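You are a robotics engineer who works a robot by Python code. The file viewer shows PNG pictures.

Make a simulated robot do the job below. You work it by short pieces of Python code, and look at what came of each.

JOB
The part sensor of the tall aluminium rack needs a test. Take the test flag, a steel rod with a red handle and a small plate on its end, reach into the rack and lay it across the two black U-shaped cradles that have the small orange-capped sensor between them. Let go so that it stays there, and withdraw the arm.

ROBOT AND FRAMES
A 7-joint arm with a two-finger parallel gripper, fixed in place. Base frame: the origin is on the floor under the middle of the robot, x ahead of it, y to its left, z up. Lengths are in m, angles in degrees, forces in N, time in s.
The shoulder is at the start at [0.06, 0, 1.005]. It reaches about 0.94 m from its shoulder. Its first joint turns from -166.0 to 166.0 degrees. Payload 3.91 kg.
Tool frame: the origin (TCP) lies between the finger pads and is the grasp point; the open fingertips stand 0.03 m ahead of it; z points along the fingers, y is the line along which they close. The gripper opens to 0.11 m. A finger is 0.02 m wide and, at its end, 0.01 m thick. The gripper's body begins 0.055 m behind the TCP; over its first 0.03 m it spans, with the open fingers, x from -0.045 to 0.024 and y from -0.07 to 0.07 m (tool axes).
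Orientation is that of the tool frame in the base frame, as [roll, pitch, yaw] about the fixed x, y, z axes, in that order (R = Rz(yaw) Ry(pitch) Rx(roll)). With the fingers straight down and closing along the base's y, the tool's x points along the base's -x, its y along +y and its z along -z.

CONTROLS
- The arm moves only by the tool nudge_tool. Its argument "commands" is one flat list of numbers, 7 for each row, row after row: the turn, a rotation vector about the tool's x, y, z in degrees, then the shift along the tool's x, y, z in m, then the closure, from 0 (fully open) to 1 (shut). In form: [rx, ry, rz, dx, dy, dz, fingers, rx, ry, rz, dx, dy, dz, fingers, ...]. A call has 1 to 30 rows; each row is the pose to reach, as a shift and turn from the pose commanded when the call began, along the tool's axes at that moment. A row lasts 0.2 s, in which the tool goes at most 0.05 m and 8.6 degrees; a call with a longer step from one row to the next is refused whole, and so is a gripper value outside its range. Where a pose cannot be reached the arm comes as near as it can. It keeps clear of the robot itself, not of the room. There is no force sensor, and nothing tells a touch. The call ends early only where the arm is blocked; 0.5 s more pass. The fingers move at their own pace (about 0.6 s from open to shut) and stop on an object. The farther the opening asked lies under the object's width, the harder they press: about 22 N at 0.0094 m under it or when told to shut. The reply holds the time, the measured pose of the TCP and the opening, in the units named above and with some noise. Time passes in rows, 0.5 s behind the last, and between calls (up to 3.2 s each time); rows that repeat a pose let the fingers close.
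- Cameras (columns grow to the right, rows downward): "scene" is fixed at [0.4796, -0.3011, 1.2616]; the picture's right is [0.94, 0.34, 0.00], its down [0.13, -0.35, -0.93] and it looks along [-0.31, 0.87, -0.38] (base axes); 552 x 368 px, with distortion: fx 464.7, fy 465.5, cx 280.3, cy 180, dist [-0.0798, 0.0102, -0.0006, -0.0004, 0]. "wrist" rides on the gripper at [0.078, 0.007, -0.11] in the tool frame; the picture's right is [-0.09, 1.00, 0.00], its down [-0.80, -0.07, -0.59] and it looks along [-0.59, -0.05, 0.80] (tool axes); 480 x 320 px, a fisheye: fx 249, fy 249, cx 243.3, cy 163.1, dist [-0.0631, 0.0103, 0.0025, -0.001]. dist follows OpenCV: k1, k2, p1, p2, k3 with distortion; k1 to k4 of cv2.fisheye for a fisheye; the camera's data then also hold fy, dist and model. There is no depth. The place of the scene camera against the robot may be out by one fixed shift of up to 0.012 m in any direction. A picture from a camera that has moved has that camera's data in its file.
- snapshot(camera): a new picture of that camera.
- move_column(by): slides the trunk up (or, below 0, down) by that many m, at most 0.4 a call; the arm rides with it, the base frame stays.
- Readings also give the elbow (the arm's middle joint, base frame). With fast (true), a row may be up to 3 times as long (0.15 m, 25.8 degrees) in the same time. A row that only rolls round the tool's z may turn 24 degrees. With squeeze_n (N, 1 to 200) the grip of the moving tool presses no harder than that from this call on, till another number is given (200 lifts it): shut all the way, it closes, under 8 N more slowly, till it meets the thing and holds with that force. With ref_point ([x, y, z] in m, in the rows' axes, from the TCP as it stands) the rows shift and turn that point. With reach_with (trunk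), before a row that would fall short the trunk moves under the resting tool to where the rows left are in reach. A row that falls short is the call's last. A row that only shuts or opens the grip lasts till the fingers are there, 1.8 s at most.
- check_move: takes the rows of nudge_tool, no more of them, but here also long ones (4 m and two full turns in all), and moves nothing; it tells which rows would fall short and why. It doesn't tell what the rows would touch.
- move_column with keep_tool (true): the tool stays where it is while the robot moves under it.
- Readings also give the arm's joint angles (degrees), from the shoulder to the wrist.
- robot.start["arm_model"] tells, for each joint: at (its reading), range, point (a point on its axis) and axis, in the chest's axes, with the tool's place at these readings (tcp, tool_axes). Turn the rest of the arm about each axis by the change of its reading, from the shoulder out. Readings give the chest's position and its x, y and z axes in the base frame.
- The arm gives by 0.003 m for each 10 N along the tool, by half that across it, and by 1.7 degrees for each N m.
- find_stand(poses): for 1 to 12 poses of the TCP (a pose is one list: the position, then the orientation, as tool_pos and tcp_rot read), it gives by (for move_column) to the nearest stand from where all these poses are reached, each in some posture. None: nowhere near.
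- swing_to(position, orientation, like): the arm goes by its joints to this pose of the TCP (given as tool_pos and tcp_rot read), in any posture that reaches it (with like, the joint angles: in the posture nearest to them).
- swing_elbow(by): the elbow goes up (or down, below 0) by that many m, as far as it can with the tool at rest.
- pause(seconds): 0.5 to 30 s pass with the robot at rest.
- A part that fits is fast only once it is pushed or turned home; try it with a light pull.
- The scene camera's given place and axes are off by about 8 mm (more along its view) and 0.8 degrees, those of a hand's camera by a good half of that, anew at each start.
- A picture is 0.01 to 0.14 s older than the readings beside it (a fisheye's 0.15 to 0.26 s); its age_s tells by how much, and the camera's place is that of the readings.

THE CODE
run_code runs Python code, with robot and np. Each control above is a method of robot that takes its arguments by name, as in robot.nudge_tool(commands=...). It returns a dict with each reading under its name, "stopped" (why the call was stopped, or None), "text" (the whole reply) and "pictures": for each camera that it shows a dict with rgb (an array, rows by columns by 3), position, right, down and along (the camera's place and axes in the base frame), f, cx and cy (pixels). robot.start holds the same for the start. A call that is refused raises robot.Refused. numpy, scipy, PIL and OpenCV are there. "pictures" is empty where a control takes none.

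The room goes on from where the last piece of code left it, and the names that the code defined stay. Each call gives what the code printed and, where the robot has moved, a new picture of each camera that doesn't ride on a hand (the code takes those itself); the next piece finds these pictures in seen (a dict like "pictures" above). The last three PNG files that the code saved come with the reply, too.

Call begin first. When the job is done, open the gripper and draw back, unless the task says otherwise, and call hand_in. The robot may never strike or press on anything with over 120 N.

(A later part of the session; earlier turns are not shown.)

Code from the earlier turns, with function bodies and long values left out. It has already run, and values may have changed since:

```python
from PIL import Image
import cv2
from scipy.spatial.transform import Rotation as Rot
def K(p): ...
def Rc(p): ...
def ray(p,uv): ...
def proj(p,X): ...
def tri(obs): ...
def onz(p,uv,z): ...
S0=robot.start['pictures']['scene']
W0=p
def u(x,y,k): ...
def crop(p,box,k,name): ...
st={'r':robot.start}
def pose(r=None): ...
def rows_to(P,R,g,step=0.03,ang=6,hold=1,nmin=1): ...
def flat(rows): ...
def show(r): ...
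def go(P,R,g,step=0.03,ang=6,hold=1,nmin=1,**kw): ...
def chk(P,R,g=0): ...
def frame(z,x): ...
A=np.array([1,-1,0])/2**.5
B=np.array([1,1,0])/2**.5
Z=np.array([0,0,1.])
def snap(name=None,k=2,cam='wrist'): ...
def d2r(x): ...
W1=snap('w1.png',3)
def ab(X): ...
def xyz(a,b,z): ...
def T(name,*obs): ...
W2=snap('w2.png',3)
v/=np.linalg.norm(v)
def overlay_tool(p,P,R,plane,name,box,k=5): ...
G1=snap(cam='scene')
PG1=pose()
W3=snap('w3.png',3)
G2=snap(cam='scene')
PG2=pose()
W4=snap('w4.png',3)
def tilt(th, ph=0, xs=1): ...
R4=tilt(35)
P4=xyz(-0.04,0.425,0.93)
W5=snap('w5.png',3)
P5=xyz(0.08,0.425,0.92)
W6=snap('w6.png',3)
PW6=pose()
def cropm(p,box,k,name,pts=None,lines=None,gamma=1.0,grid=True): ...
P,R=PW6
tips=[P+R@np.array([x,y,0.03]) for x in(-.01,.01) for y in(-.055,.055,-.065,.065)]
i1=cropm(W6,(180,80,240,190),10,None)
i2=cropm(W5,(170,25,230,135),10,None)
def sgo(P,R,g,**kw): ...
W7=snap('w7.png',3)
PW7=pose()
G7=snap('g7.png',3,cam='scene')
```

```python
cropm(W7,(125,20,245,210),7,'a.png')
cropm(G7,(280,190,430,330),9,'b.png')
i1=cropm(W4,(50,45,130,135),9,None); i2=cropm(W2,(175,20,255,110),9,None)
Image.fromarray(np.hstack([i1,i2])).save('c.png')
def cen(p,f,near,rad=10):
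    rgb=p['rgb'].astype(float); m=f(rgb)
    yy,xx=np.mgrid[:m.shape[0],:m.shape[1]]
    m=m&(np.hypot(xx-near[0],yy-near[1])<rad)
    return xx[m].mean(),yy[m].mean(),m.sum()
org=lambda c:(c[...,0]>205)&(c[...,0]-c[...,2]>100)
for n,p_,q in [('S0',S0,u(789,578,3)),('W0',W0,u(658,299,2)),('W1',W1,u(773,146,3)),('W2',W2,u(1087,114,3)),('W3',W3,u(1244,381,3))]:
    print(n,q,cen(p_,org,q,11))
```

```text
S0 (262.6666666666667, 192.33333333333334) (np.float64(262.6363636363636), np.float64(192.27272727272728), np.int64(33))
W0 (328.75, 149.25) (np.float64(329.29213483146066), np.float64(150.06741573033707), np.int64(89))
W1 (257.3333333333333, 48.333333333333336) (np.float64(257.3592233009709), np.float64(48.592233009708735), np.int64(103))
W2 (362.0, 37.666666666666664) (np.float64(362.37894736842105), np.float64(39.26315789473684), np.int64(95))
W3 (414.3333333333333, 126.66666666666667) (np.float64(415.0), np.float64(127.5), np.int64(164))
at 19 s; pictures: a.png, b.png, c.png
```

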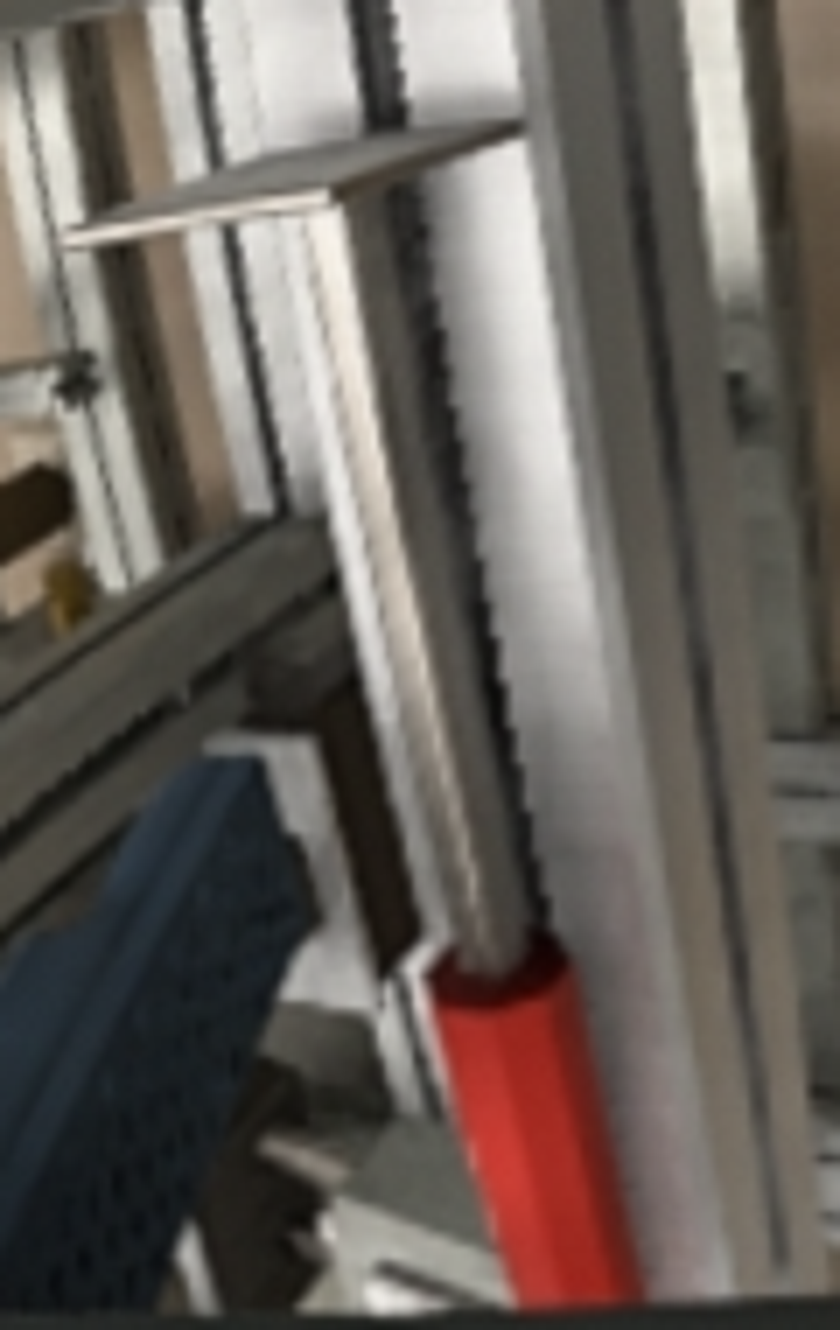

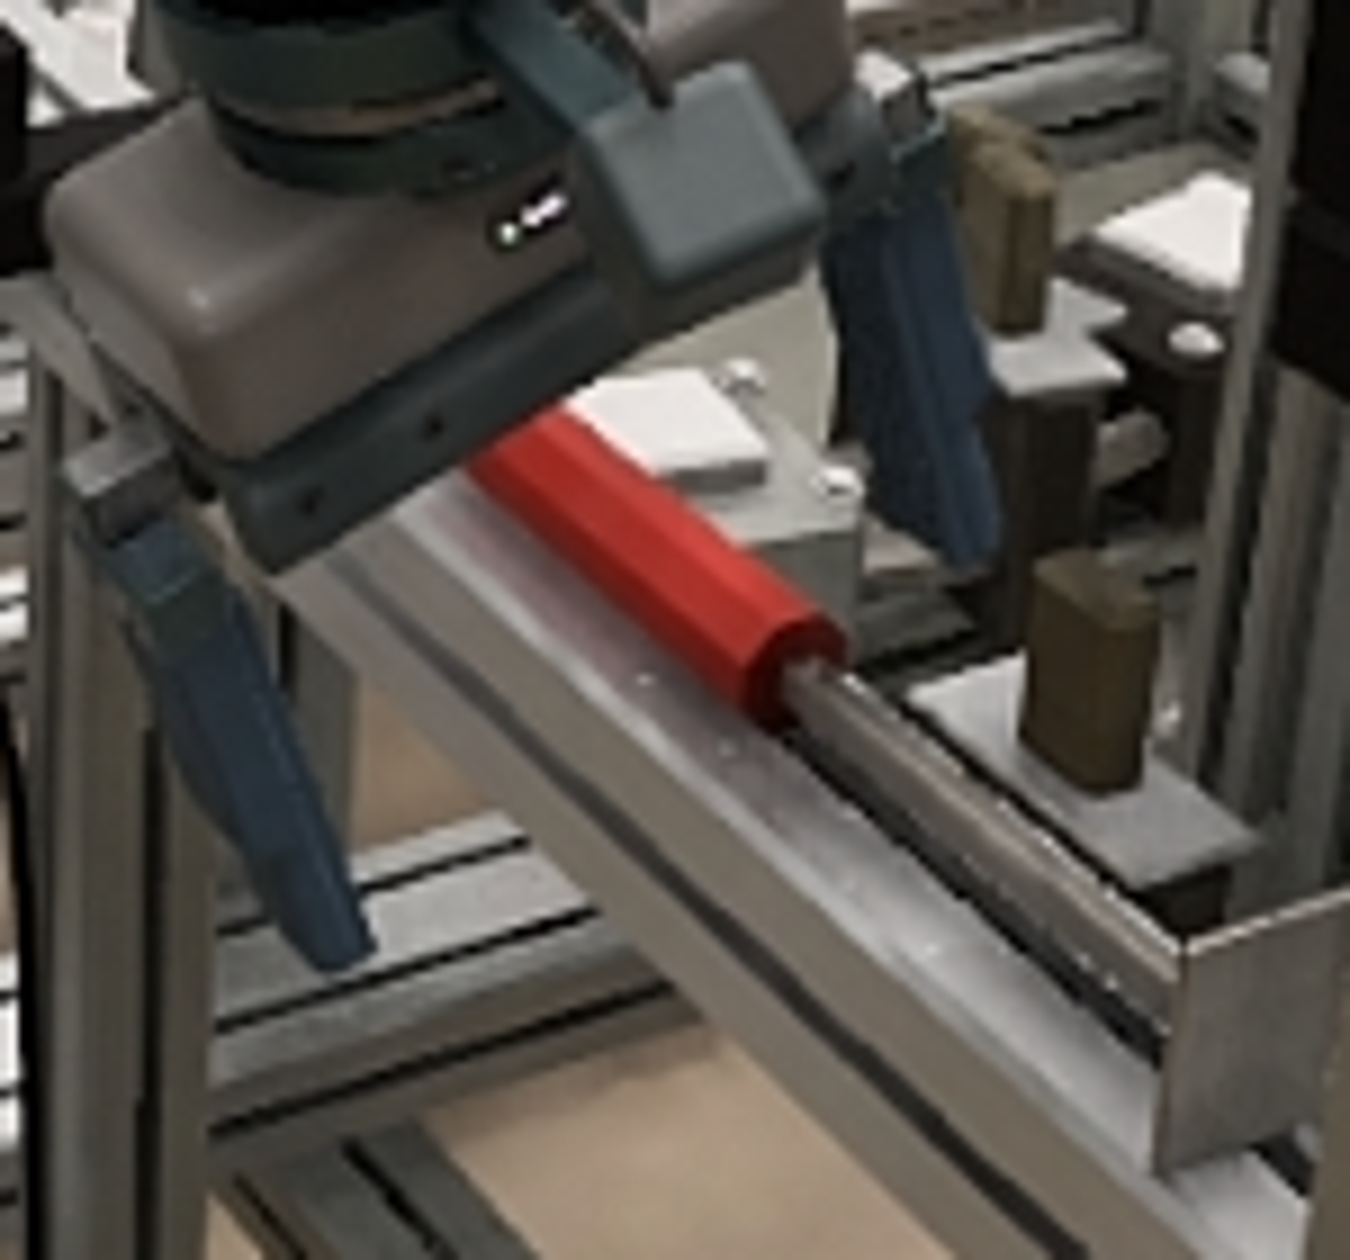

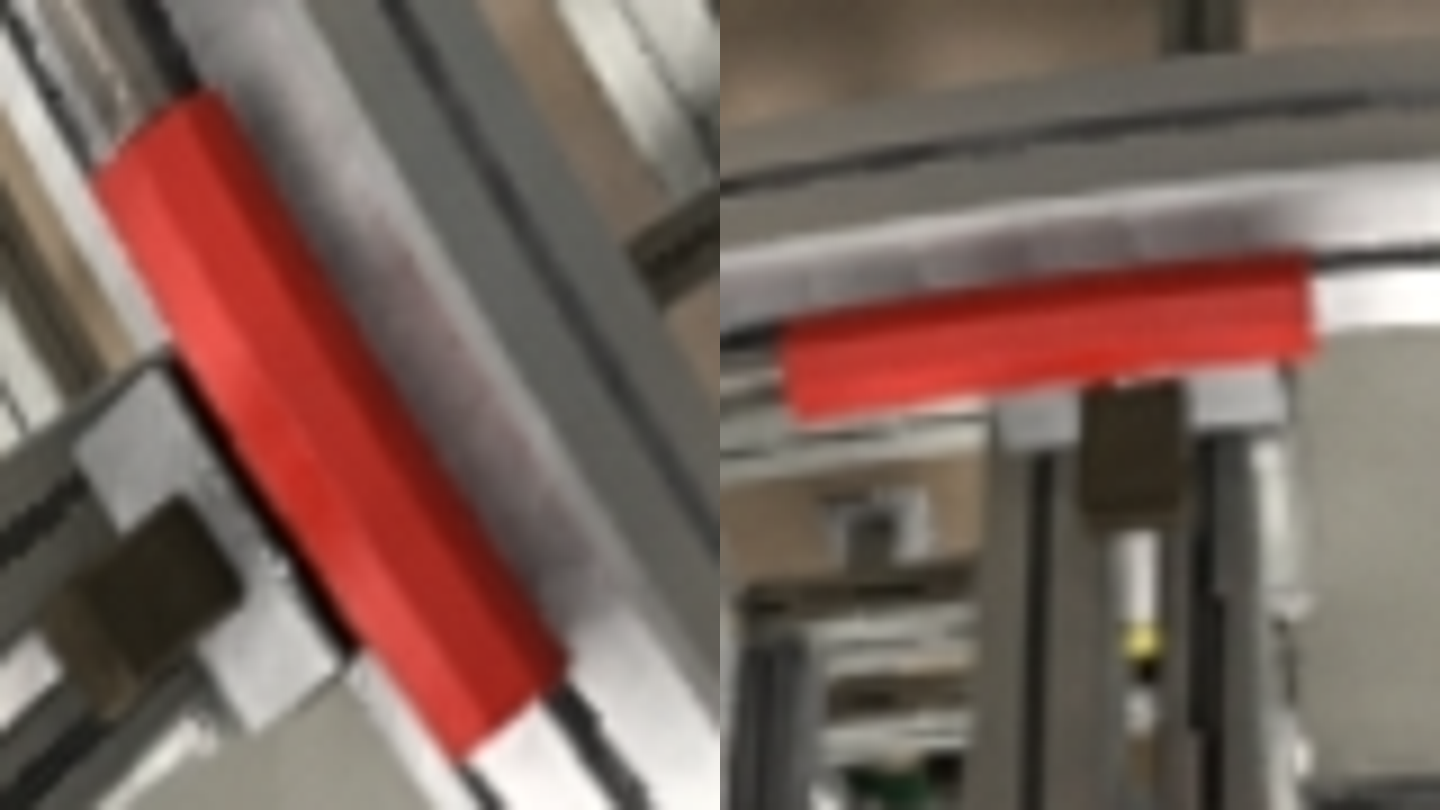

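```python
from scipy.optimize import least_squares
from scipy.spatial import ConvexHull
def uc(x,y,box,k): return (box[0]+(x+.5)/k-.5, box[1]+(y+.5)/k-.5)
def corr(p,d):
    q=dict(p); R=Rc(p); U,_,Vt=np.linalg.svd(R); R=U@Vt
    R2=R@Rot.from_rotvec(d[3:6]).as_matrix()
    q['position']=np.array(p['position'])+R@d[:3]; q['right'],q['down'],q['along']=R2.T
    return q
def rays_cam(p,uvs):
    q=dict(p); q['right'],q['down'],q['along']=np.eye(3)
    return np.array([ray(q,uv)[1] for uv in uvs])
def redcont(p,k=6):
    c=cv2.resize(p['rgb'].astype(np.float32),None,fx=k,fy=k,interpolation=cv2.INTER_CUBIC)
    s=c[...,0]-np.maximum(c[...,1],c[...,2])
    m=((s>45)&(c[...,0]>1.55*c[...,1])&(np.abs(c[...,1]-c[...,2])<30)).astype(np.uint8)
    cs,_=cv2.findContours(m,cv2.RETR_EXTERNAL,cv2.CHAIN_APPROX_NONE)
    c=max(cs,key=cv2.contourArea)[:,0,:]
    return (c[::max(1,len(c)//70)]+.5)/k-.5
conts=[]
for n,p_ in [('S0',S0),('W1',W1),('W2',W2),('W4',W4),('W5',W5),('W6',W6),('W7',W7)]:
    c=redcont(p_)
    if n=='W7': c=c[(c[:,1]<203)&(c[:,1]>165)]
    if n=='W6': c=c[c[:,1]>98]
    if n=='S0': c=c[c[:,0]<362]
    conts.append((n,p_,rays_cam(p_,c)))
def prism(h):
    E0=xyz(h[0],h[2],h[4]);E1=xyz(h[1],h[3],h[5]);ax=(E1-E0)/np.linalg.norm(E1-E0)
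    e1=np.cross(Z,ax);e1/=np.linalg.norm(e1);e2=np.cross(ax,e1)
    an=np.radians(22.5+45*np.arange(8)); rr=h[6]/np.cos(np.radians(22.5))
    ring=rr*(np.outer(np.cos(an),e1)+np.outer(np.sin(an),e2))
    return np.vstack([E0+ring,E1+ring])
def silres(q,rc,V):
    d=rc@Rc(q).T; v=V-q['position']; m=v.mean(0); F=frame(m,[.3,.2,.9])
    a=d@F;a=a[:,:2]/a[:,2:];b=v@F;b=b[:,:2]/b[:,2:]
    eq=ConvexHull(b).equations
    return (a@eq[:,:2].T+eq[:,2]).max(1)*q['f']
pts={
 'cap':[(S0,(262.64,192.27)),(W0,(329.2,149.8)),(W1,(257.36,48.5)),(W2,(362.3,38.8)),(W3,(414.8,127.3))],
 'green':[(S0,u(704,357,3)),(W0,uc(962,424,(260,20),5)),(W1,u(1157,304,3)),(W2,u(1384,301,3))],
 'bolt1':[(S0,uc(176,577,(290,0),5)),(W2,u(808,498,3))],
 'bolt2':[(S0,uc(307,637,(290,0),5)),(W2,u(632,510,3))],
 'pl_tf':[(S0,uc(1100,908,(320,220),12)),(W7,uc(330,196,(125,20),7)),(W2,uc(218,394,(90,30),8))],
 'pl_bf':[(S0,uc(1062,1208,(320,220),12)),(W7,uc(526,122,(125,20),7)),(W2,uc(257,260,(90,30),8))],
 'pl_tb':[(W7,uc(64,239,(125,20),7)),(W2,uc(291,485,(90,30),8))],
 'junc':[(S0,uc(585,540,(320,220),12)),(W7,uc(500,965,(125,20),7)),(W6,uc(220,128,(180,80),10))],
 'yellow':[(S0,uc(293,540,(290,0),5)),(W2,u(812,538,3)),(W4,u(80,876,3))],
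}
names=list(pts); X0=np.array([tri(pts[n])[0] for n in names])
g2=lambda x,y:uc(x,y,(100,0),5); g7=lambda x,y:uc(x,y,(280,190),9); w6=lambda x,y:uc(x,y,(120,80),6)
def toolobs(t):
    bx,bz,y1,y2,lx,ly,lz,tx=t
    return [((bx,y2,bz),[(W6,PW6,u(1172,627,3)),(G2,PG2,g2(485,683)),(G7,PW7,g7(310,502))]),
     ((bx,y1,bz),[(W6,PW6,u(997,653,3)),(G2,PG2,g2(552,680)),(G7,PW7,g7(432,424))]),
     ((bx,-y1,bz),[(W6,PW6,u(491,680,3)),(G2,PG2,g2(720,676))]),
     ((bx,-y2,bz),[(W6,PW6,u(329,676,3)),(G2,PG2,g2(787,675)),(G7,PW7,g7(838,178))]),
     ((lx,ly,lz),[(W6,PW6,u(826,896,3)),(G2,PG2,g2(611,603)),(G7,PW7,g7(508,232))]),
     ((tx,.055,.03),[(W6,PW6,w6(1280,208)),(G7,PW7,g7(378,948))]),
     ((-tx,.055,.03),[(W6,PW6,w6(1267,355))]),
     ((tx,-.055,.03),[(W6,PW6,w6(255,286)),(G7,PW7,g7(950,572))]),
     ((-tx,-.055,.03),[(W6,PW6,w6(290,430))]),
     ((tx,.06,.03),[(G2,PG2,g2(457,948))]),((tx,-.06,.03),[(G2,PG2,g2(828,933))]),
     ((0,.065,.03),[(G1,PG1,g2(660,1016))] if (PG1[1][:,1]@v)<0 else []),
     ((0,-.065,.03),[(G1,PG1,g2(660,1016))] if (PG1[1][:,1]@v)>0 else [])]
def cc(p,x): return corr(p,x[:6] if p['model']!='fisheye' else x[6:12])
def res(x,verbose=False):
    out=[x[:3]/0.01,x[3:6]/0.014,x[6:9]/0.005,x[9:12]/0.008,[(x[19]-0.023)/0.002,(x[23]-0.024)/0.002,(x[26]-0.0095)/0.0007]]
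    V=prism(x[12:19])
    for n,p_,rc in conts:
        e=silres(cc(p_,x),rc,V); out.append(e*0.4)
        if verbose: print(n,'sil',e.mean().round(2),e.std().round(2))
    for i,n in enumerate(names):
        for p_,uv in pts[n]:
            e=proj(cc(p_,x),x[27+3*i:30+3*i])[0]-uv; out.append(e/0.8)
            if verbose: print(n,e.round(1),end='; ')
    for t,obs in toolobs(x[19:27]):
        for p_,(P,R),uv in obs:
            e=proj(cc(p_,x),P+R@np.array(t))[0]-uv; out.append(e/1.0)
            if verbose: print('tool',e.round(1),end='; ')
    return np.concatenate(out)
x0=np.r_[np.zeros(12),[-0.095,0.016,0.545,0.545,0.84,0.84,0.012],[0.023,-0.06,0.026,0.047,0.024,0.007,-0.088,0.0095],X0.ravel()]
sol=least_squares(res,x0,loss='soft_l1',x_scale=0.01,diff_step=None)
XS=sol.x; res(XS,True)
print('\nscene',XS[:3],np.degrees(XS[3:6]),'wrist',XS[6:9],np.degrees(XS[9:12]))
print('handle',XS[12:19],'tool',XS[19:27])
for i,n in enumerate(names): print(n,ab(XS[27+3*i:30+3*i]))
```

```text
S0 sil -0.04 0.26
W1 sil 0.21 0.43
W2 sil 0.05 0.45
W4 sil 0.12 0.48
W5 sil 0.01 0.41
W6 sil -0.04 0.42
W7 sil -0.33 0.37
cap [0.1 0.1]; cap [0.1 0.8]; cap [0.3 0.5]; cap [ 0.3 -0. ]; cap [-0.4 -0.9]; green [ 0.1 -0.1]; green [-0.5  0.1]; green [1.1 0.6]; green [-0.5 -0.4]; bolt1 [ 0.  -0.1]; bolt1 [-0.  -0.1]; bolt2 [ 0.  -0.1]; bolt2 [-0.  -0.1]; pl_tf [ 0.1 -0.1]; pl_tf [-0.1  0.1]; pl_tf [-0.3 -0.5]; pl_bf [-0.2  0.3]; pl_bf [-0.4  0.2]; pl_bf [-0.4 -0.3]; pl_tb [ 0. -0.]; pl_tb [0. 0.]; junc [-0.5  0.1]; junc [-0.3 -0.1]; junc [-0.  0.]; yellow [-0.3  0.2]; yellow [1.2 0.2]; yellow [-0.5 -0.3]; tool [-0.  0.]; tool [-0.2 -0.2]; tool [-0.2 -0.1]; tool [ 0.2 -0. ]; tool [0.1 0. ]; tool [-0.   0.2]; tool [0.1 0.1]; tool [-0.5 -0.1]; tool [-0.  -0.5]; tool [-0.4 -0.3]; tool [-0.1 -0.2]; tool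 [ 0. -0.]; tool [ 0.1 -0. ]; tool [-0.  -0.1]; tool [-0.4  0.8]; tool [ 0.7 -0.5]; tool [-0.8  1.3]; tool [ 0.7 -0. ]; tool [0.6 0.2]; tool [ 1.4 -0.2]; tool [ 0.7 -0.3]; tool [ 0.  -0.1]; tool [0.2 1.1]; 
scene [ 0.003  -0.0047 -0.0017] [-0.5387  0.4578 -0.1226] wrist [-0.0023  0.0004  0.0024] [ 0.2713  0.0492 -0.3053]
handle [-0.0901  0.0185  0.5512  0.5488  0.835   0.8383  0.012 ] tool [ 0.0217 -0.0628  0.0253  0.0461  0.024   0.0064 -0.0873  0.0094]
cap [-0.3206  0.506   0.8394]
green [-0.5634  0.5321  0.9467]
bolt1 [-0.121   0.5384  1.0614]
bolt2 [-0.0397  0.5385  1.0614]
pl_tf [0.1505 0.5293 0.8678]
pl_bf [0.1513 0.5291 0.8235]
pl_tb [0.1506 0.5735 0.8673]
junc [0.0211 0.549  0.8375]
yellow [-0.1259  0.5886  1.0678]
at 19 s; pictures: none, as the robot has not moved
```

```python
C=lambda p:cc(p,XS)
def T(name,*obs):
    X,e=tri([(C(p),uv) for p,uv in obs]); print(name,'abz',ab(X),'err',e); return X
sa=lambda x,y:uc(x,y,(190,100),7); sc=lambda x,y:uc(x,y,(290,0),5); w2b=lambda x,y:uc(x,y,(280,0),8)
T('near cr. bottom front +a',(S0,sa(626,843)),(W2,w2b(196,206)),(W1,u(587,137,3)))
T('near cr. back prong top',(S0,sa(940,585)),(W2,w2b(242,688)),(W1,u(638,294,3)))
T('near cr. front prong top',(S0,sa(617,645)),(W2,w2b(314,382)),(W1,u(610,190,3)))
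T('far cr. back prong top',(S0,sa(650,385)),(W2,w2b(908,698)),(W1,u(917,278,3)),(W3,u(1396,508,3)))
T('far cr. front prong top',(S0,sa(365,425)),(W1,u(941,178,3)))
T('far cr. bottom front +a',(S0,sa(372,600)),(W2,w2b(950,284)),(W1,u(906,116,3)))
T('knob',(S0,sa(440,432)),(W2,w2b(1120,520)))
T('blockplate top +a front',(S0,sc(440,622)),(W2,u(475,570,3)))
T('blockplate bottom +a front',(S0,sc(395,888)),(W5,u(100,253,3)),(W6,u(139,444,3)))
T('block bottom -a front',(S0,sc(155,738)),(W2,u(806,377,3)),(W4,u(208,715,3)))
T('block bottom +a front',(S0,sc(285,818)),(W2,u(618,395,3)))
T('big near prong',(S0,u(1310,562,3)),(W2,u(202,505,3)),(W1,u(80,520,3)))
T('big bottom front +a',(S0,u(1310,716,3)),(W2,u(198,413,3)))
def onb(p,uv,b):
    o,d=ray(C(p),uv);return ab(o+d*(b-o@B)/(d@B))
def ona(p,uv,a):
    o,d=ray(C(p),uv);return ab(o+d*(a-o@A)/(d@A))
def onzz(p,uv,z): return ab(onz(C(p),uv,z))
print('post foot',onzz(S0,u(1277,1005,3),.8235),onzz(S0,u(1322,1044,3),.8235),onzz(S0,u(1385,1022,3),.8235))
print('rail front edge',[onzz(W6,u(*q,3),.8235) for q in[(657,5),(690,300),(724,610)]])
```

```text
near cr. bottom front +a abz [-0.2053  0.4911  0.8276] err [0.0004 0.0007 0.0009]
near cr. back prong top abz [-0.2202  0.6027  0.882 ] err [0.0014 0.0014 0.0027]
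near cr. front prong top abz [-0.2215  0.4948  0.8803] err [0.0031 0.0021 0.0046]
far cr. back prong top abz [-0.4168  0.5999  0.8828] err [0.0017 0.0003 0.0013 0.001 ]
far cr. front prong top abz [-0.4159  0.4925  0.8844] err [0.002 0.002]
far cr. bottom front +a abz [-0.4059  0.491   0.8271] err [0.0009 0.0011 0.0005]
knob abz [-0.4875  0.5496  0.8501] err [0.0006 0.0006]
blockplate top +a front abz [0.0359 0.5318 1.0874] err [0.0009 0.0009]
blockplate bottom +a front abz [0.0403 0.5265 1.0045] err [0.0054 0.0109 0.0148]
block bottom -a front abz [-0.1261  0.5352  1.0022] err [0.0008 0.0012 0.0019]
block bottom +a front abz [-0.0341  0.531   1.0041] err [0.0011 0.0011]
big near prong abz [0.1969 0.4972 1.0568] err [0.0015 0.0006 0.0018]
big bottom front +a abz [0.2133 0.4931 1.0017] err [0.0006 0.0006]
post foot [0.1862 0.5315 0.8235] [0.2154 0.5322 0.8235] [0.2178 0.5684 0.8235]
rail front edge [array([0.1175, 0.5228, 0.8235]), array([0.0108, 0.5228, 0.8235]), array([-0.1428,  0.5247,  0.8235])]
at 19 s; pictures: none, as the robot has not moved
```

```python
def cradle(a,z0,n):
    return {n+'_base':(a-.0135,a+.0135,.491,.607,z0,z0+.022),n+'_f':(a-.0135,a+.0135,.491,.503,z0+.022,z0+.058),n+'_b':(a-.0135,a+.0135,.595,.607,z0+.022,z0+.058)}
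boxes={'rail':(-.62,.27,.526,.574,.778,.8235),
 'block':(-.127,-.033,.531,.615,1.002,1.075),
 'rods':(-.033,.012,.54,.60,1.02,1.05),
 'bplate':(.005,.037,.531,.612,.995,1.088),
 'bpin':(.005,.035,.56,.585,1.088,1.14),
 'post':(.180,.22,.531,.571,.8235,1.002),
 'sensor':(-.335,-.306,.492,.52,.77,.84),
 'knob':(-.508,-.467,.53,.57,.83,.895),
 'green':(-.62,-.51,.495,.575,.82,.91),'greenc':(-.578,-.549,.518,.546,.9,.947)}
boxes.update(cradle(-.219,.826,'near'));boxes.update(cradle(-.419,.826,'far'));boxes.update(cradle(.199,1.001,'big'))
def edges(bx):
    c=[xyz(bx[i],bx[2+j],bx[4+k]) for i in(0,1) for j in(0,1) for k in(0,1)]
    return [(c[i],c[j]) for i in range(8) for j in range(i) if bin(i^j).count('1')==1]
L=[e for b_ in boxes.values() for e in edges(b_)]
cropm(C(S0),(190,70,530,368),4,'a.png',lines=L,gamma=.7)
cropm(C(W2),(40,0,480,210),3,'b.png',lines=L,gamma=.7)
cropm(C(W6),(0,0,280,300),4,'c.png',lines=[e for n in('block','bplate','rail') for e in edges(boxes[n])],gamma=.7)
```

```text
at 19 s; pictures: a.png, b.png, c.png
```

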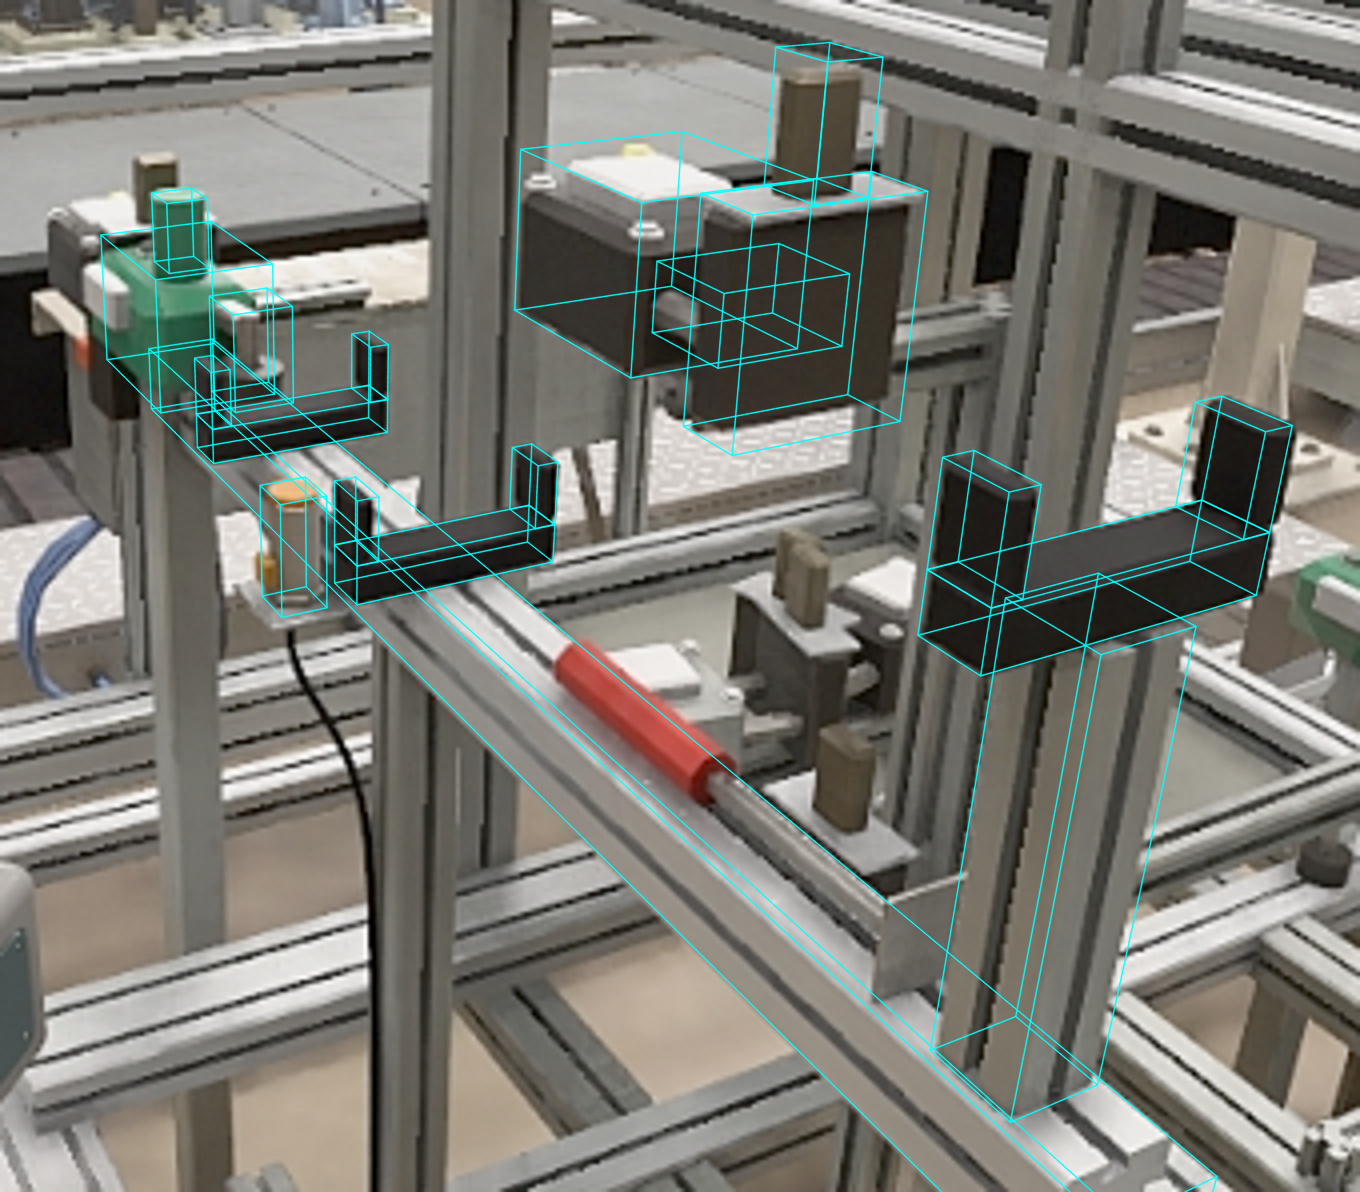

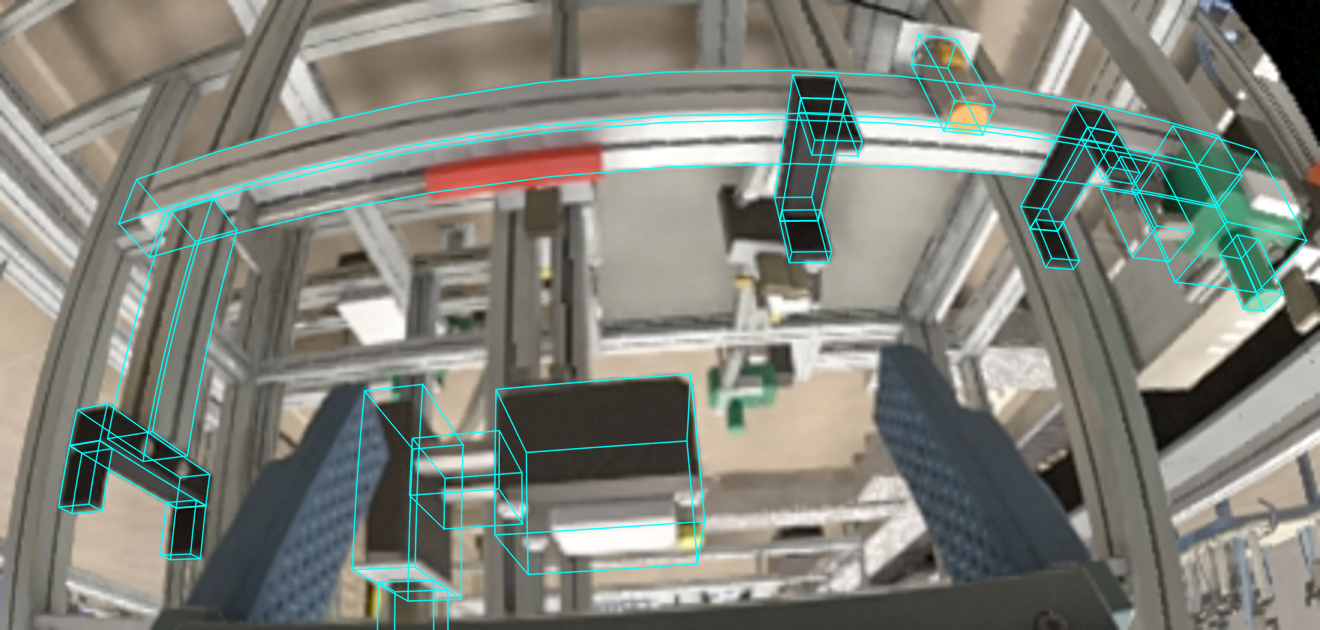

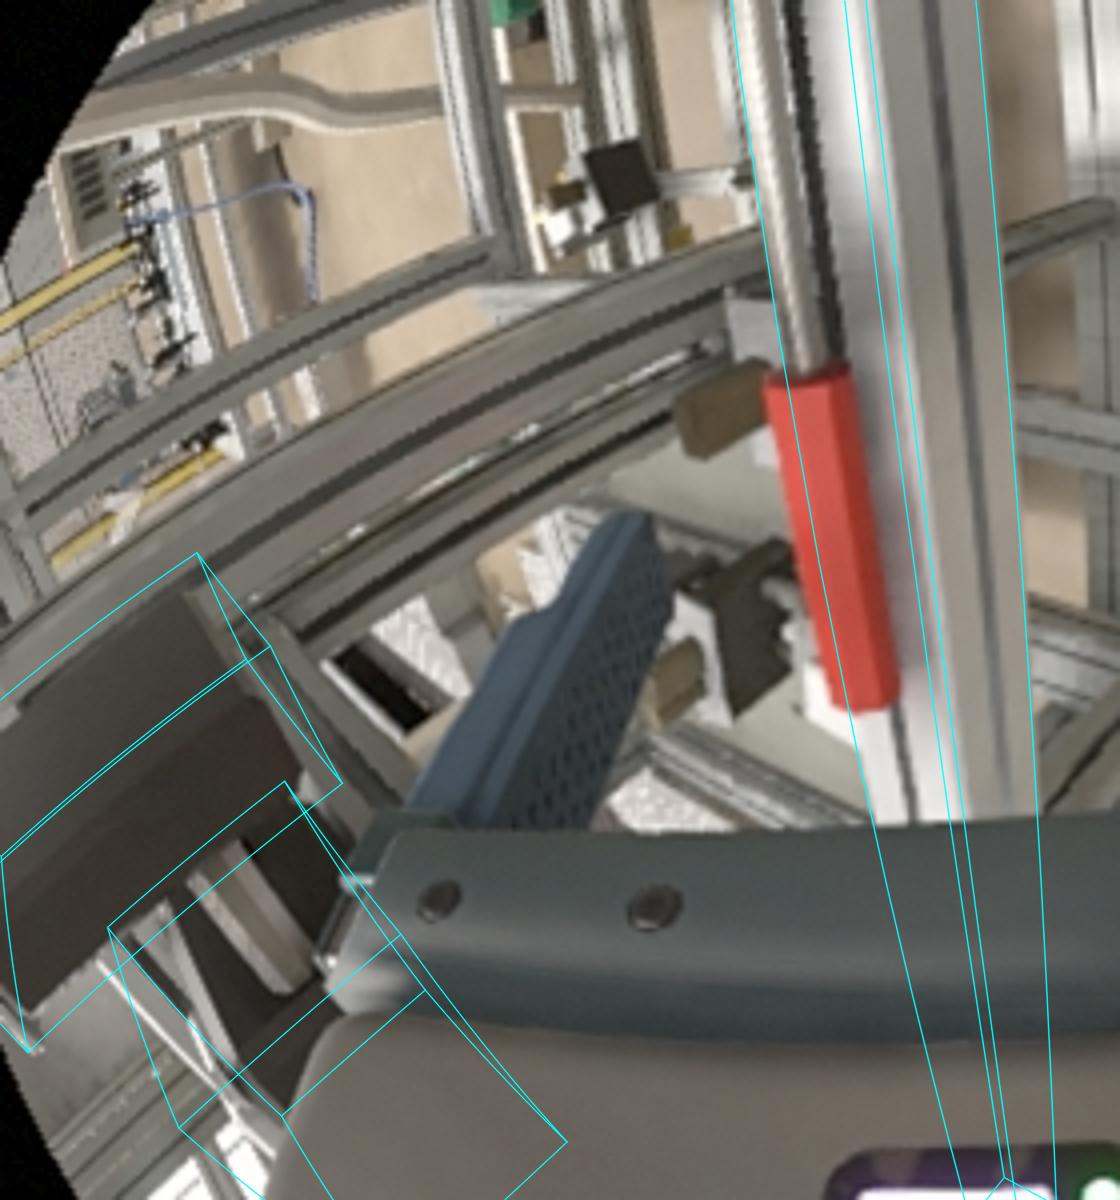

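```python
boxes['rail']=(-.62,.27,.523,.576,.775,.825)
r=sgo(xyz(0.02,0.432,0.93),tilt(33),0,step=0.02,ang=4)
r=sgo(xyz(-0.04,0.425,0.935),tilt(35),0,step=0.02,ang=4)
r=sgo(xyz(-0.12,0.36,0.99),tilt(0),0,step=0.02,ang=4)
```

```text
t 20.9 pos [0.316, 0.292, 0.9302] rot [-147.2, 0.0, -45.1] w 0.1101 stop None 
  q [-123.7, 17.0, -80.1, 144.6, -84.4, -14.6, 2.7] elbow [0.0265, 0.118, 1.3667]
t 22.3 pos [0.2753, 0.3271, 0.9355] rot [-145.1, 0.3, -45.3] w 0.1101 stop stopped in row 4: the arm was blocked; the commanded pose is now the measured one 
  q [-136.6, 18.0, -82.0, 144.7, -77.3, -9.3, 6.0] elbow [-0.002, 0.1121, 1.3643]
t 24.9 pos [0.168, 0.3387, 0.9886] rot [-180.0, 0.1, -45.0] w 0.1101 stop None 
  q [-104.3, 3.5, -33.1, 125.4, 2.5, 51.6, -65.2] elbow [0.0659, 0.0555, 1.3804]
at 25 s; pictures: scene
```

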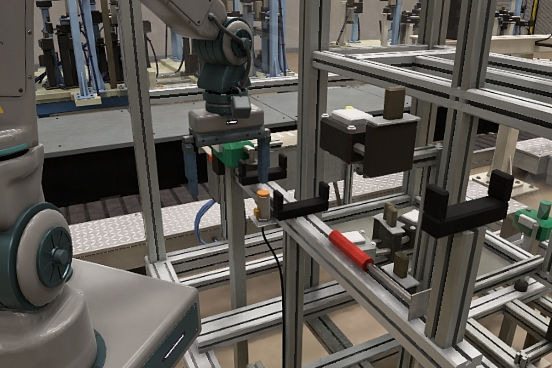

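```python
G8=seen['scene']
d=np.abs(G8['rgb'].astype(int)-G2['rgb'].astype(int)).sum(2)
Image.fromarray(np.clip(d*2,0,255).astype(np.uint8)).resize((1104,736)).save('a.png')
T('chest corner',(S0,u(590,865,3)),(W3,u(430,122,3)),(W4,u(1370,285,3)))
T('frame joint',(W3,u(935,30,3)),(W4,u(822,272,3)),(W5,u(1165,432,3)))
T('base corner',(W3,u(610,105,3)),(W4,u(1085,140,3)),(W5,u(1238,88,3)),(W7,u(1097,182,3)))
T('crossbeam end',(S0,u(590,1030,3)),(W4,u(862,380,3)),(W3,u(1045,0,3)))
print('thin post foot', [onzz(S0,u(470,785,3),z) for z in (.3,.4,.5)])
print(st['r']['text'])
```

```text
chest corner abz [-0.0725  0.2549  0.9228] err [0.0903 0.0233 0.0971]
frame joint abz [-0.3386  0.3521  0.321 ] err [0.0131 0.0044 0.0088]
base corner abz [-0.0083  0.3234  0.8719] err [0.099  0.1288 0.0525 0.1619]
crossbeam end abz [-0.4712  0.3573  0.3394] err [0.0031 0.0057 0.0029]
thin post foot [array([-1.0063,  0.356 ,  0.3   ]), array([-0.845 ,  0.3326,  0.4   ]), array([-0.6836,  0.3091,  0.5   ])]
time: 24.9
tool_pos: [0.168, 0.3387, 0.9886]
tcp_rot: [-180.0, 0.1, -45.0]
grip_width: 0.1101
joint angles: [-104.3, 3.5, -33.1, 125.4, 2.5, 51.6, -65.2]
elbow: [0.0659, 0.0555, 1.3804]
joints allow a turn about the tool's z of: [240.0, -100.0]
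trunk travel left (down, up): [-0.449, 0.161]
chest position: [0.0009, 0.0001, 1.0046]
chest axes: [[1.0, 0.0, 0.0001], [0.0, 1.0, 0.0], [-0.0001, 0.0, 1.0]]
at 25 s; pictures: a.png
```

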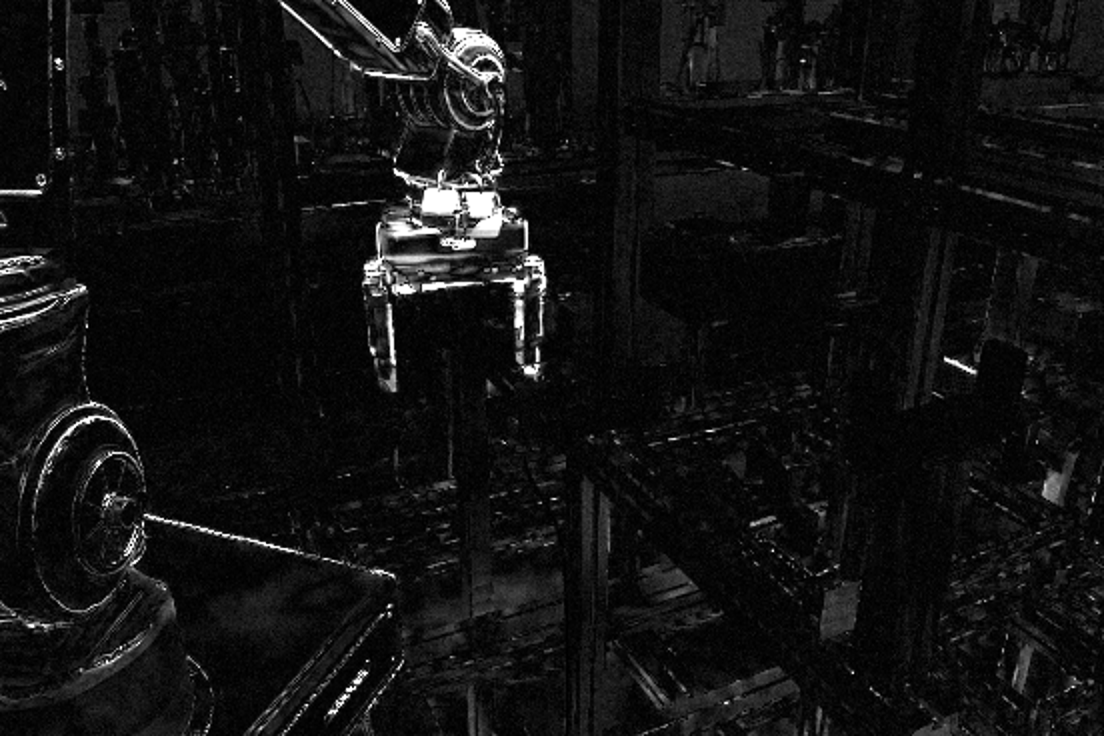

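```python
r=robot.move_column(by=-0.10,keep_tool=True); st['r']=r; show(r)
Pm=xyz(-0.12,0.37,0.99)
r=sgo(Pm,frame(-Z,-B),0,ang=7)
r=sgo(Pm,frame(-Z,-A),0,ang=7)
am=robot.start['arm_model']
def fk(q,chest):
    M=np.eye(4); Ms=[]
    for i in range(7):
        R=Rot.from_rotvec(np.array(am['axis'][i])/np.linalg.norm(am['axis'][i])*np.radians(q[i]-am['at'][i])).as_matrix()
        p=np.array(am['point'][i]); Tm=np.eye(4); Tm[:3,:3]=R; Tm[:3,3]=p-R@p
        M=M@Tm; Ms.append(M.copy())
    pts=[(Ms[i]@np.r_[am['point'][i],1])[:3]+chest for i in range(7)]
    ax=[Ms[i][:3,:3]@np.array(am['axis'][i]) for i in range(7)]
    return pts,ax,(M@np.r_[am['tcp'],1])[:3]+chest
print(fk(r['joint angles'],np.array(r['chest position']))[2])
```

```text
t 26.8 pos [0.1682, 0.339, 0.9887] rot [-180.0, 0.1, -45.0] w 0.1101 stop None 
  q [-102.8, -3.8, -29.1, 114.8, -2.0, 68.4, -60.5] elbow [0.0758, 0.0127, 1.286]
t 29.9 pos [0.1756, 0.3468, 0.9901] rot [-179.8, -0.1, -135.0] w 0.1101 stop None 
  q [-94.7, -1.8, -22.7, 112.9, -1.0, 68.9, 27.4] elbow [0.0747, 0.022, 1.2856]
t 32.9 pos [0.18, 0.3459, 0.9897] rot [-180.0, -0.3, 134.7] w 0.1101 stop None 
  q [-88.6, -1.9, -17.3, 113.3, -0.3, 68.3, 116.7] elbow [0.0721, 0.0209, 1.2887]
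[0.1785 0.346  0.9896]
at 33 s; pictures: scene
```

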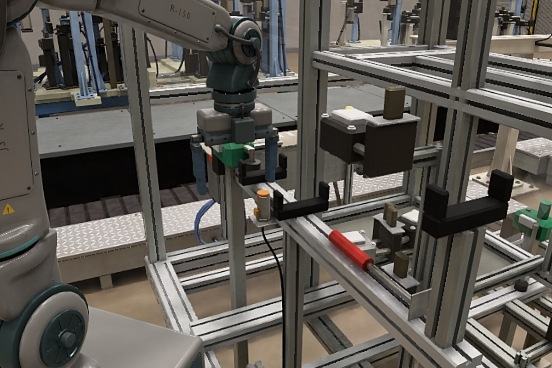

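```python
def bxp(x0,x1,y0,y1,z0,z1,h=0.005):
    g=[np.linspace(a,b,max(2,int(np.ceil((b-a)/h))+1)) for a,b in((x0,x1),(y0,y1),(z0,z1))]
    return np.array(np.meshgrid(*g)).reshape(3,-1).T
def cyl(r,z0,z1):
    an=np.linspace(0,2*np.pi,48,endpoint=False)
    return np.array([[r*np.cos(a),r*np.sin(a),z] for a in an for z in np.linspace(z0,z1,8)])
def hand(w):
    h=w/2
    sph=np.random.RandomState(0).randn(1500,3); sph=sph/np.linalg.norm(sph,axis=1)[:,None]*0.063+[0,0,-.205]
    return {'fing':np.vstack([bxp(-.01,.01,h,h+.01,0,.03),bxp(-.01,.01,-h-.01,-h,0,.03),bxp(-.011,.011,h,h+.016,-.06,.005),bxp(-.011,.011,-h-.016,-h,-.06,.005)]),
     'body':np.vstack([bxp(-.024,.024,-.056,.056,-.106,-.055),bxp(-.045,-.024,-.035,.035,-.106,-.06)]),
     'cam':np.vstack([bxp(.07,.105,-.007,.021,-.14,-.104),bxp(.03,.08,-.003,.017,-.13,-.12)]),
     'wrist':np.vstack([cyl(.035,-.135,-.105),cyl(.046,-.18,-.135),sph])}
M_ab=np.array([A,B,Z])
def clear(P,R,parts,skip=()):
    out=[]
    for n,pp in parts.items():
        W=(P+pp@R.T)@M_ab.T
        for bn,b_ in boxes.items():
            if (n,bn) in skip: continue
            lo=np.array(b_[0::2]);hi=np.array(b_[1::2]); q=np.maximum(lo-W,W-hi)
            d=np.linalg.norm(np.maximum(q,0),axis=1)+np.minimum(q.max(1),0)
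            out.append((round(float(d.min()),4),n,bn))
    return sorted(out)
def rodpt(a): return xyz(a,0.5505,0.8355+0.010*(a+.09)/.241)
for th in (10,14,18,22):
  for ag in (.07,.08,.09,.1):
    R=tilt(th,0,-1); worst={}
    for s_ in np.arange(0,0.1,0.01):
        P=rodpt(ag)-(0.021+s_)*R[:,2]
        for d,n,bn in clear(P,R,hand(.026)): worst[n,bn]=min(worst.get((n,bn),9),d)
    print(th,ag,sorted((d,k) for k,d in worst.items())[:4])
```

```text
10 0.07 [(-0.0159, ('wrist', 'bplate')), (-0.0083, ('cam', 'bplate')), (-0.002, ('cam', 'block')), (-0.0004, ('cam', 'rods'))]
10 0.08 [(-0.0101, ('wrist', 'bplate')), (-0.0083, ('cam', 'bplate')), (-0.0004, ('cam', 'rods')), (0.0047, ('fing', 'rail'))]
10 0.09 [(-0.0119, ('cam', 'bplate')), (-0.0047, ('wrist', 'bplate')), (-0.0004, ('cam', 'rods')), (0.0051, ('fing', 'rail'))]
10 0.1 [(-0.0119, ('cam', 'bplate')), (-0.0005, ('cam', 'rods')), (0.0032, ('wrist', 'bplate')), (0.0055, ('fing', 'rail'))]
14 0.07 [(-0.0103, ('wrist', 'bplate')), (-0.0009, ('cam', 'block')), (0.0013, ('cam', 'bplate')), (0.0028, ('fing', 'rail'))]
14 0.08 [(-0.0046, ('wrist', 'bplate')), (-0.0024, ('cam', 'bplate')), (0.0033, ('fing', 'rail')), (0.008, ('cam', 'block'))]
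14 0.09 [(-0.0025, ('cam', 'bplate')), (0.0013, ('wrist', 'bplate')), (0.0037, ('fing', 'rail')), (0.0116, ('cam', 'rods'))]
14 0.1 [(-0.0026, ('cam', 'bplate')), (0.0041, ('fing', 'rail')), (0.0095, ('wrist', 'bplate')), (0.0115, ('cam', 'rods'))]
18 0.07 [(-0.001, ('wrist', 'bplate')), (0.0015, ('fing', 'rail')), (0.009, ('body', 'bplate')), (0.0092, ('cam', 'bplate'))]
18 0.08 [(0.0019, ('fing', 'rail')), (0.0039, ('wrist', 'bplate')), (0.0076, ('cam', 'bplate')), (0.0126, ('cam', 'block'))]
18 0.09 [(0.0023, ('fing', 'rail')), (0.0075, ('cam', 'bplate')), (0.0105, ('wrist', 'bplate')), (0.0204, ('cam', 'block'))]
18 0.1 [(0.0027, ('fing', 'rail')), (0.0073, ('cam', 'bplate')), (0.0176, ('wrist', 'bplate')), (0.0231, ('wrist', 'big_f'))]
22 0.07 [(0.0002, ('fing', 'rail')), (0.0071, ('wrist', 'bplate')), (0.009, ('body', 'bplate')), (0.0189, ('cam', 'bplate'))]
22 0.08 [(0.0006, ('fing', 'rail')), (0.0137, ('wrist', 'bplate')), (0.018, ('cam', 'bplate')), (0.019, ('body', 'bplate'))]
22 0.09 [(0.001, ('fing', 'rail')), (0.0179, ('cam', 'bplate')), (0.021, ('wrist', 'bplate')), (0.0273, ('cam', 'block'))]
22 0.1 [(0.0014, ('fing', 'rail')), (0.0177, ('cam', 'bplate')), (0.0262, ('wrist', 'big_f')), (0.0282, ('wrist', 'bplate'))]
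at 33 s; pictures: none, as the robot has not moved
```

```python
for th,ph,ag in [(20,0,.088),(20,-4,.08),(20,-4,.085),(21,-3,.085),(20,-6,.075)]:
    R=tilt(th,ph,-1); worst={}
    for s_ in np.arange(0,0.12,0.01):
        P=rodpt(ag)-(0.022+s_)*R[:,2]
        for d,n,bn in clear(P,R,hand(.024)): worst[n,bn]=min(worst.get((n,bn),9),d)
    print(th,ph,ag,sorted((d,k) for k,d in worst.items())[:4])
RG=tilt(20,-2,-1); AG=0.086
Pst=xyz(AG,0.44,0.95)
def pathclear(P1,R1,parts,n=12,skip=()):
    P0,R0=pose(); rv=Rot.from_matrix(R0.T@R1).as_rotvec(); worst={}
    for s_ in np.linspace(0,1,n):
        for d,a_,bn in clear(P0+(P1-P0)*s_,R0@Rot.from_rotvec(rv*s_).as_matrix(),parts,skip): worst[a_,bn]=min(worst.get((a_,bn),9),d)
    o=sorted((d,k) for k,d in worst.items())[:4]; print('clear',o); return o[0][0]
assert pathclear(Pst,RG,hand(.11))>0.02
r=sgo(Pst,RG,0.7,step=0.02,ang=4)
robot.pause(seconds=0.5)
W9=snap('w9.png',3); PW9=pose()
```

```text
20 0 0.088 [(0.0028, ('fing', 'rail')), (0.0127, ('cam', 'bplate')), (0.0149, ('wrist', 'bplate')), (0.022, ('cam', 'block'))]
20 -4 0.08 [(0.0019, ('fing', 'rail')), (0.0128, ('cam', 'bplate')), (0.0195, ('wrist', 'bplate')), (0.0241, ('cam', 'block'))]
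20 -4 0.085 [(0.0021, ('fing', 'rail')), (0.0127, ('cam', 'bplate')), (0.0234, ('wrist', 'bplate')), (0.0238, ('wrist', 'big_f'))]
21 -3 0.085 [(0.0019, ('fing', 'rail')), (0.0154, ('cam', 'bplate')), (0.0227, ('wrist', 'bplate')), (0.0276, ('cam', 'block'))]
20 -6 0.075 [(0.0014, ('fing', 'rail')), (0.0129, ('cam', 'bplate')), (0.0202, ('wrist', 'bplate')), (0.0242, ('cam', 'block'))]
clear [(0.0389, ('fing', 'bplate')), (0.0574, ('fing', 'block')), (0.0593, ('fing', 'rods')), (0.0619, ('body', 'bplate'))]
t 35.6 pos [0.3714, 0.2516, 0.9503] rot [159.8, -1.4, 135.7] w 0.0333 stop None 
  q [-72.5, -5.2, -34.0, 124.5, 1.9, 40.0, 81.3] elbow [0.0757, -0.011, 1.2881]
at 36 s; pictures: scene, w9.png
```

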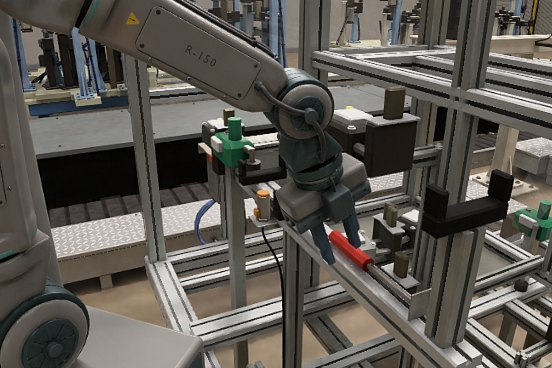

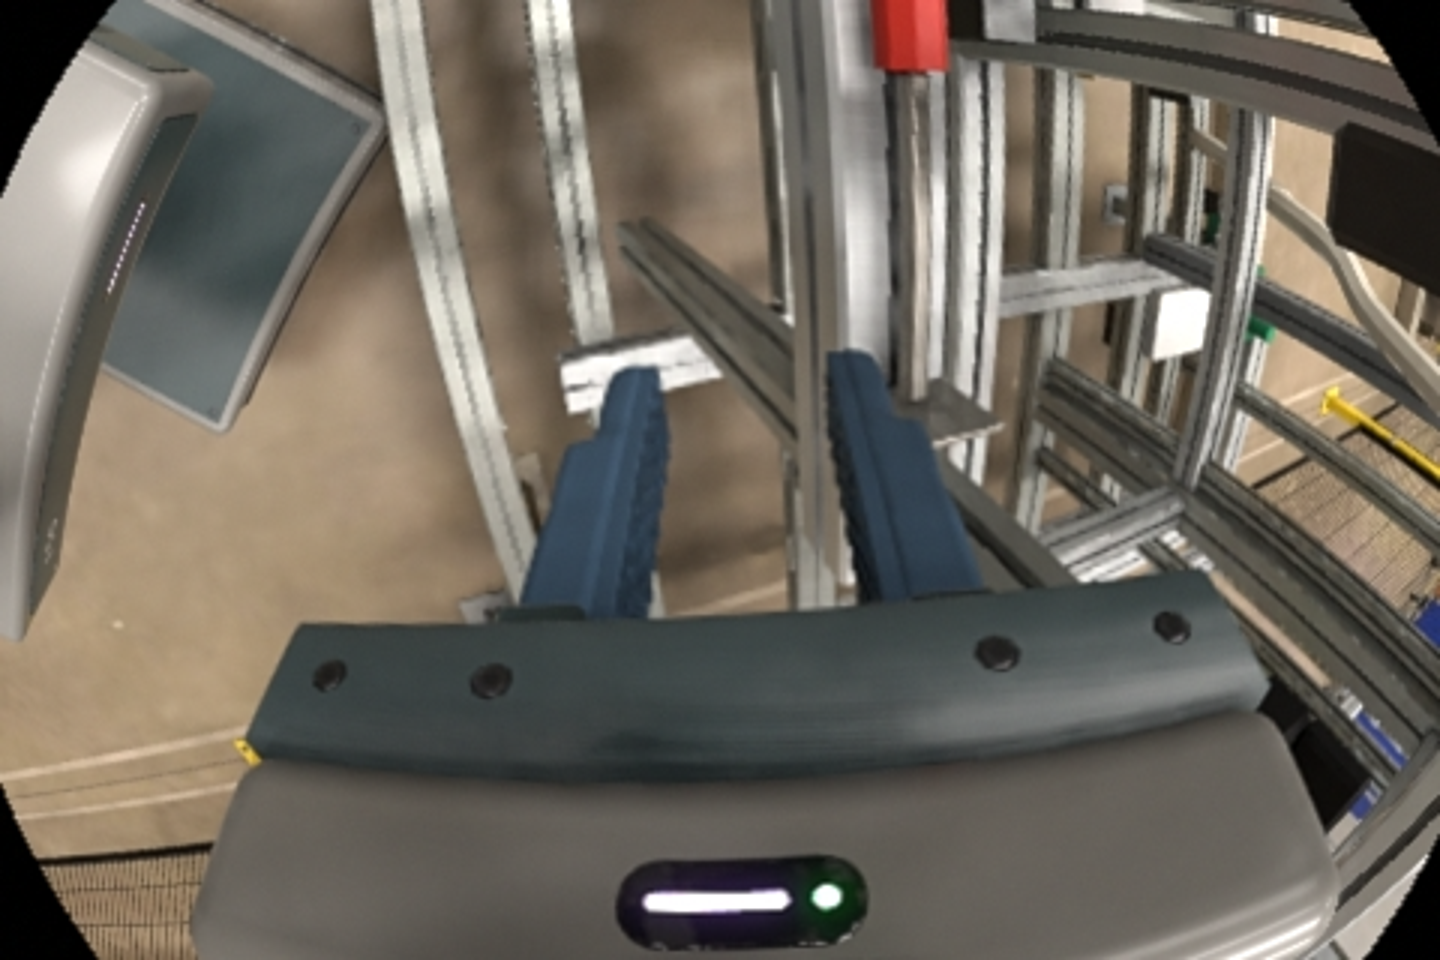

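```python
RG=tilt(21,-2,-1)
PGr=rodpt(AG)-0.022*RG[:,2]
Ppre=PGr-0.035*RG[:,2]
g=0.775
P1=Ppre-0.04*B
assert pathclear(P1,RG,hand(.034))>0.012
r=sgo(P1,RG,g,step=0.015,ang=4)
assert not r['stopped']
assert pathclear(Ppre,RG,hand(.026))>0.01
r=sgo(Ppre,RG,g,step=0.008,ang=4,hold=2)
r=robot.pause(seconds=0.5); st['r']=r; show(r); print(Ppre)
W10=snap(); PW10=pose(); G10=snap(cam='scene')
def rodlines(r_=0.006):
    return [(rodpt(.021)+s_*r_*RG[:,1],rodpt(.15)+s_*r_*RG[:,1]) for s_ in(-1,1)]
cropm(C(W10),(140,0,480,220),4,'a.png',lines=rodlines()+edges(boxes['rail'])+edges(boxes['bplate']))
cropm(C(G10),(260,70,500,340),5,'b.png',gamma=.8)
```

```text
clear [(0.0346, ('body', 'bplate')), (0.0491, ('fing', 'rail')), (0.0492, ('body', 'big_base')), (0.0517, ('body', 'big_f'))]
t 37.7 pos [0.4092, 0.2841, 0.8971] rot [159.1, -2.0, 135.8] w 0.0245 stop None 
  q [-73.2, 8.6, -39.2, 122.2, 21.1, 32.3, 63.7] elbow [0.1098, 0.0738, 1.2755]
clear [(0.0194, ('cam', 'bplate')), (0.028, ('cam', 'block')), (0.0299, ('body', 'bplate')), (0.0302, ('wrist', 'bplate'))]
t 39.1 pos [0.436, 0.3132, 0.8966] rot [159.1, -2.1, 135.8] w 0.0245 stop None 
  q [-70.0, 14.7, -37.0, 115.4, 25.8, 34.7, 61.0] elbow [0.1257, 0.1067, 1.2648]
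t 39.6 pos [0.4359, 0.3132, 0.8965] rot [159.1, -2.1, 135.8] w 0.0245 stop None 
  q [-70.0, 14.6, -37.0, 115.5, 25.8, 34.7, 61.0] elbow [0.1257, 0.1067, 1.2648]
[0.437  0.3126 0.896 ]
at 40 s; pictures: scene, a.png, b.png
```

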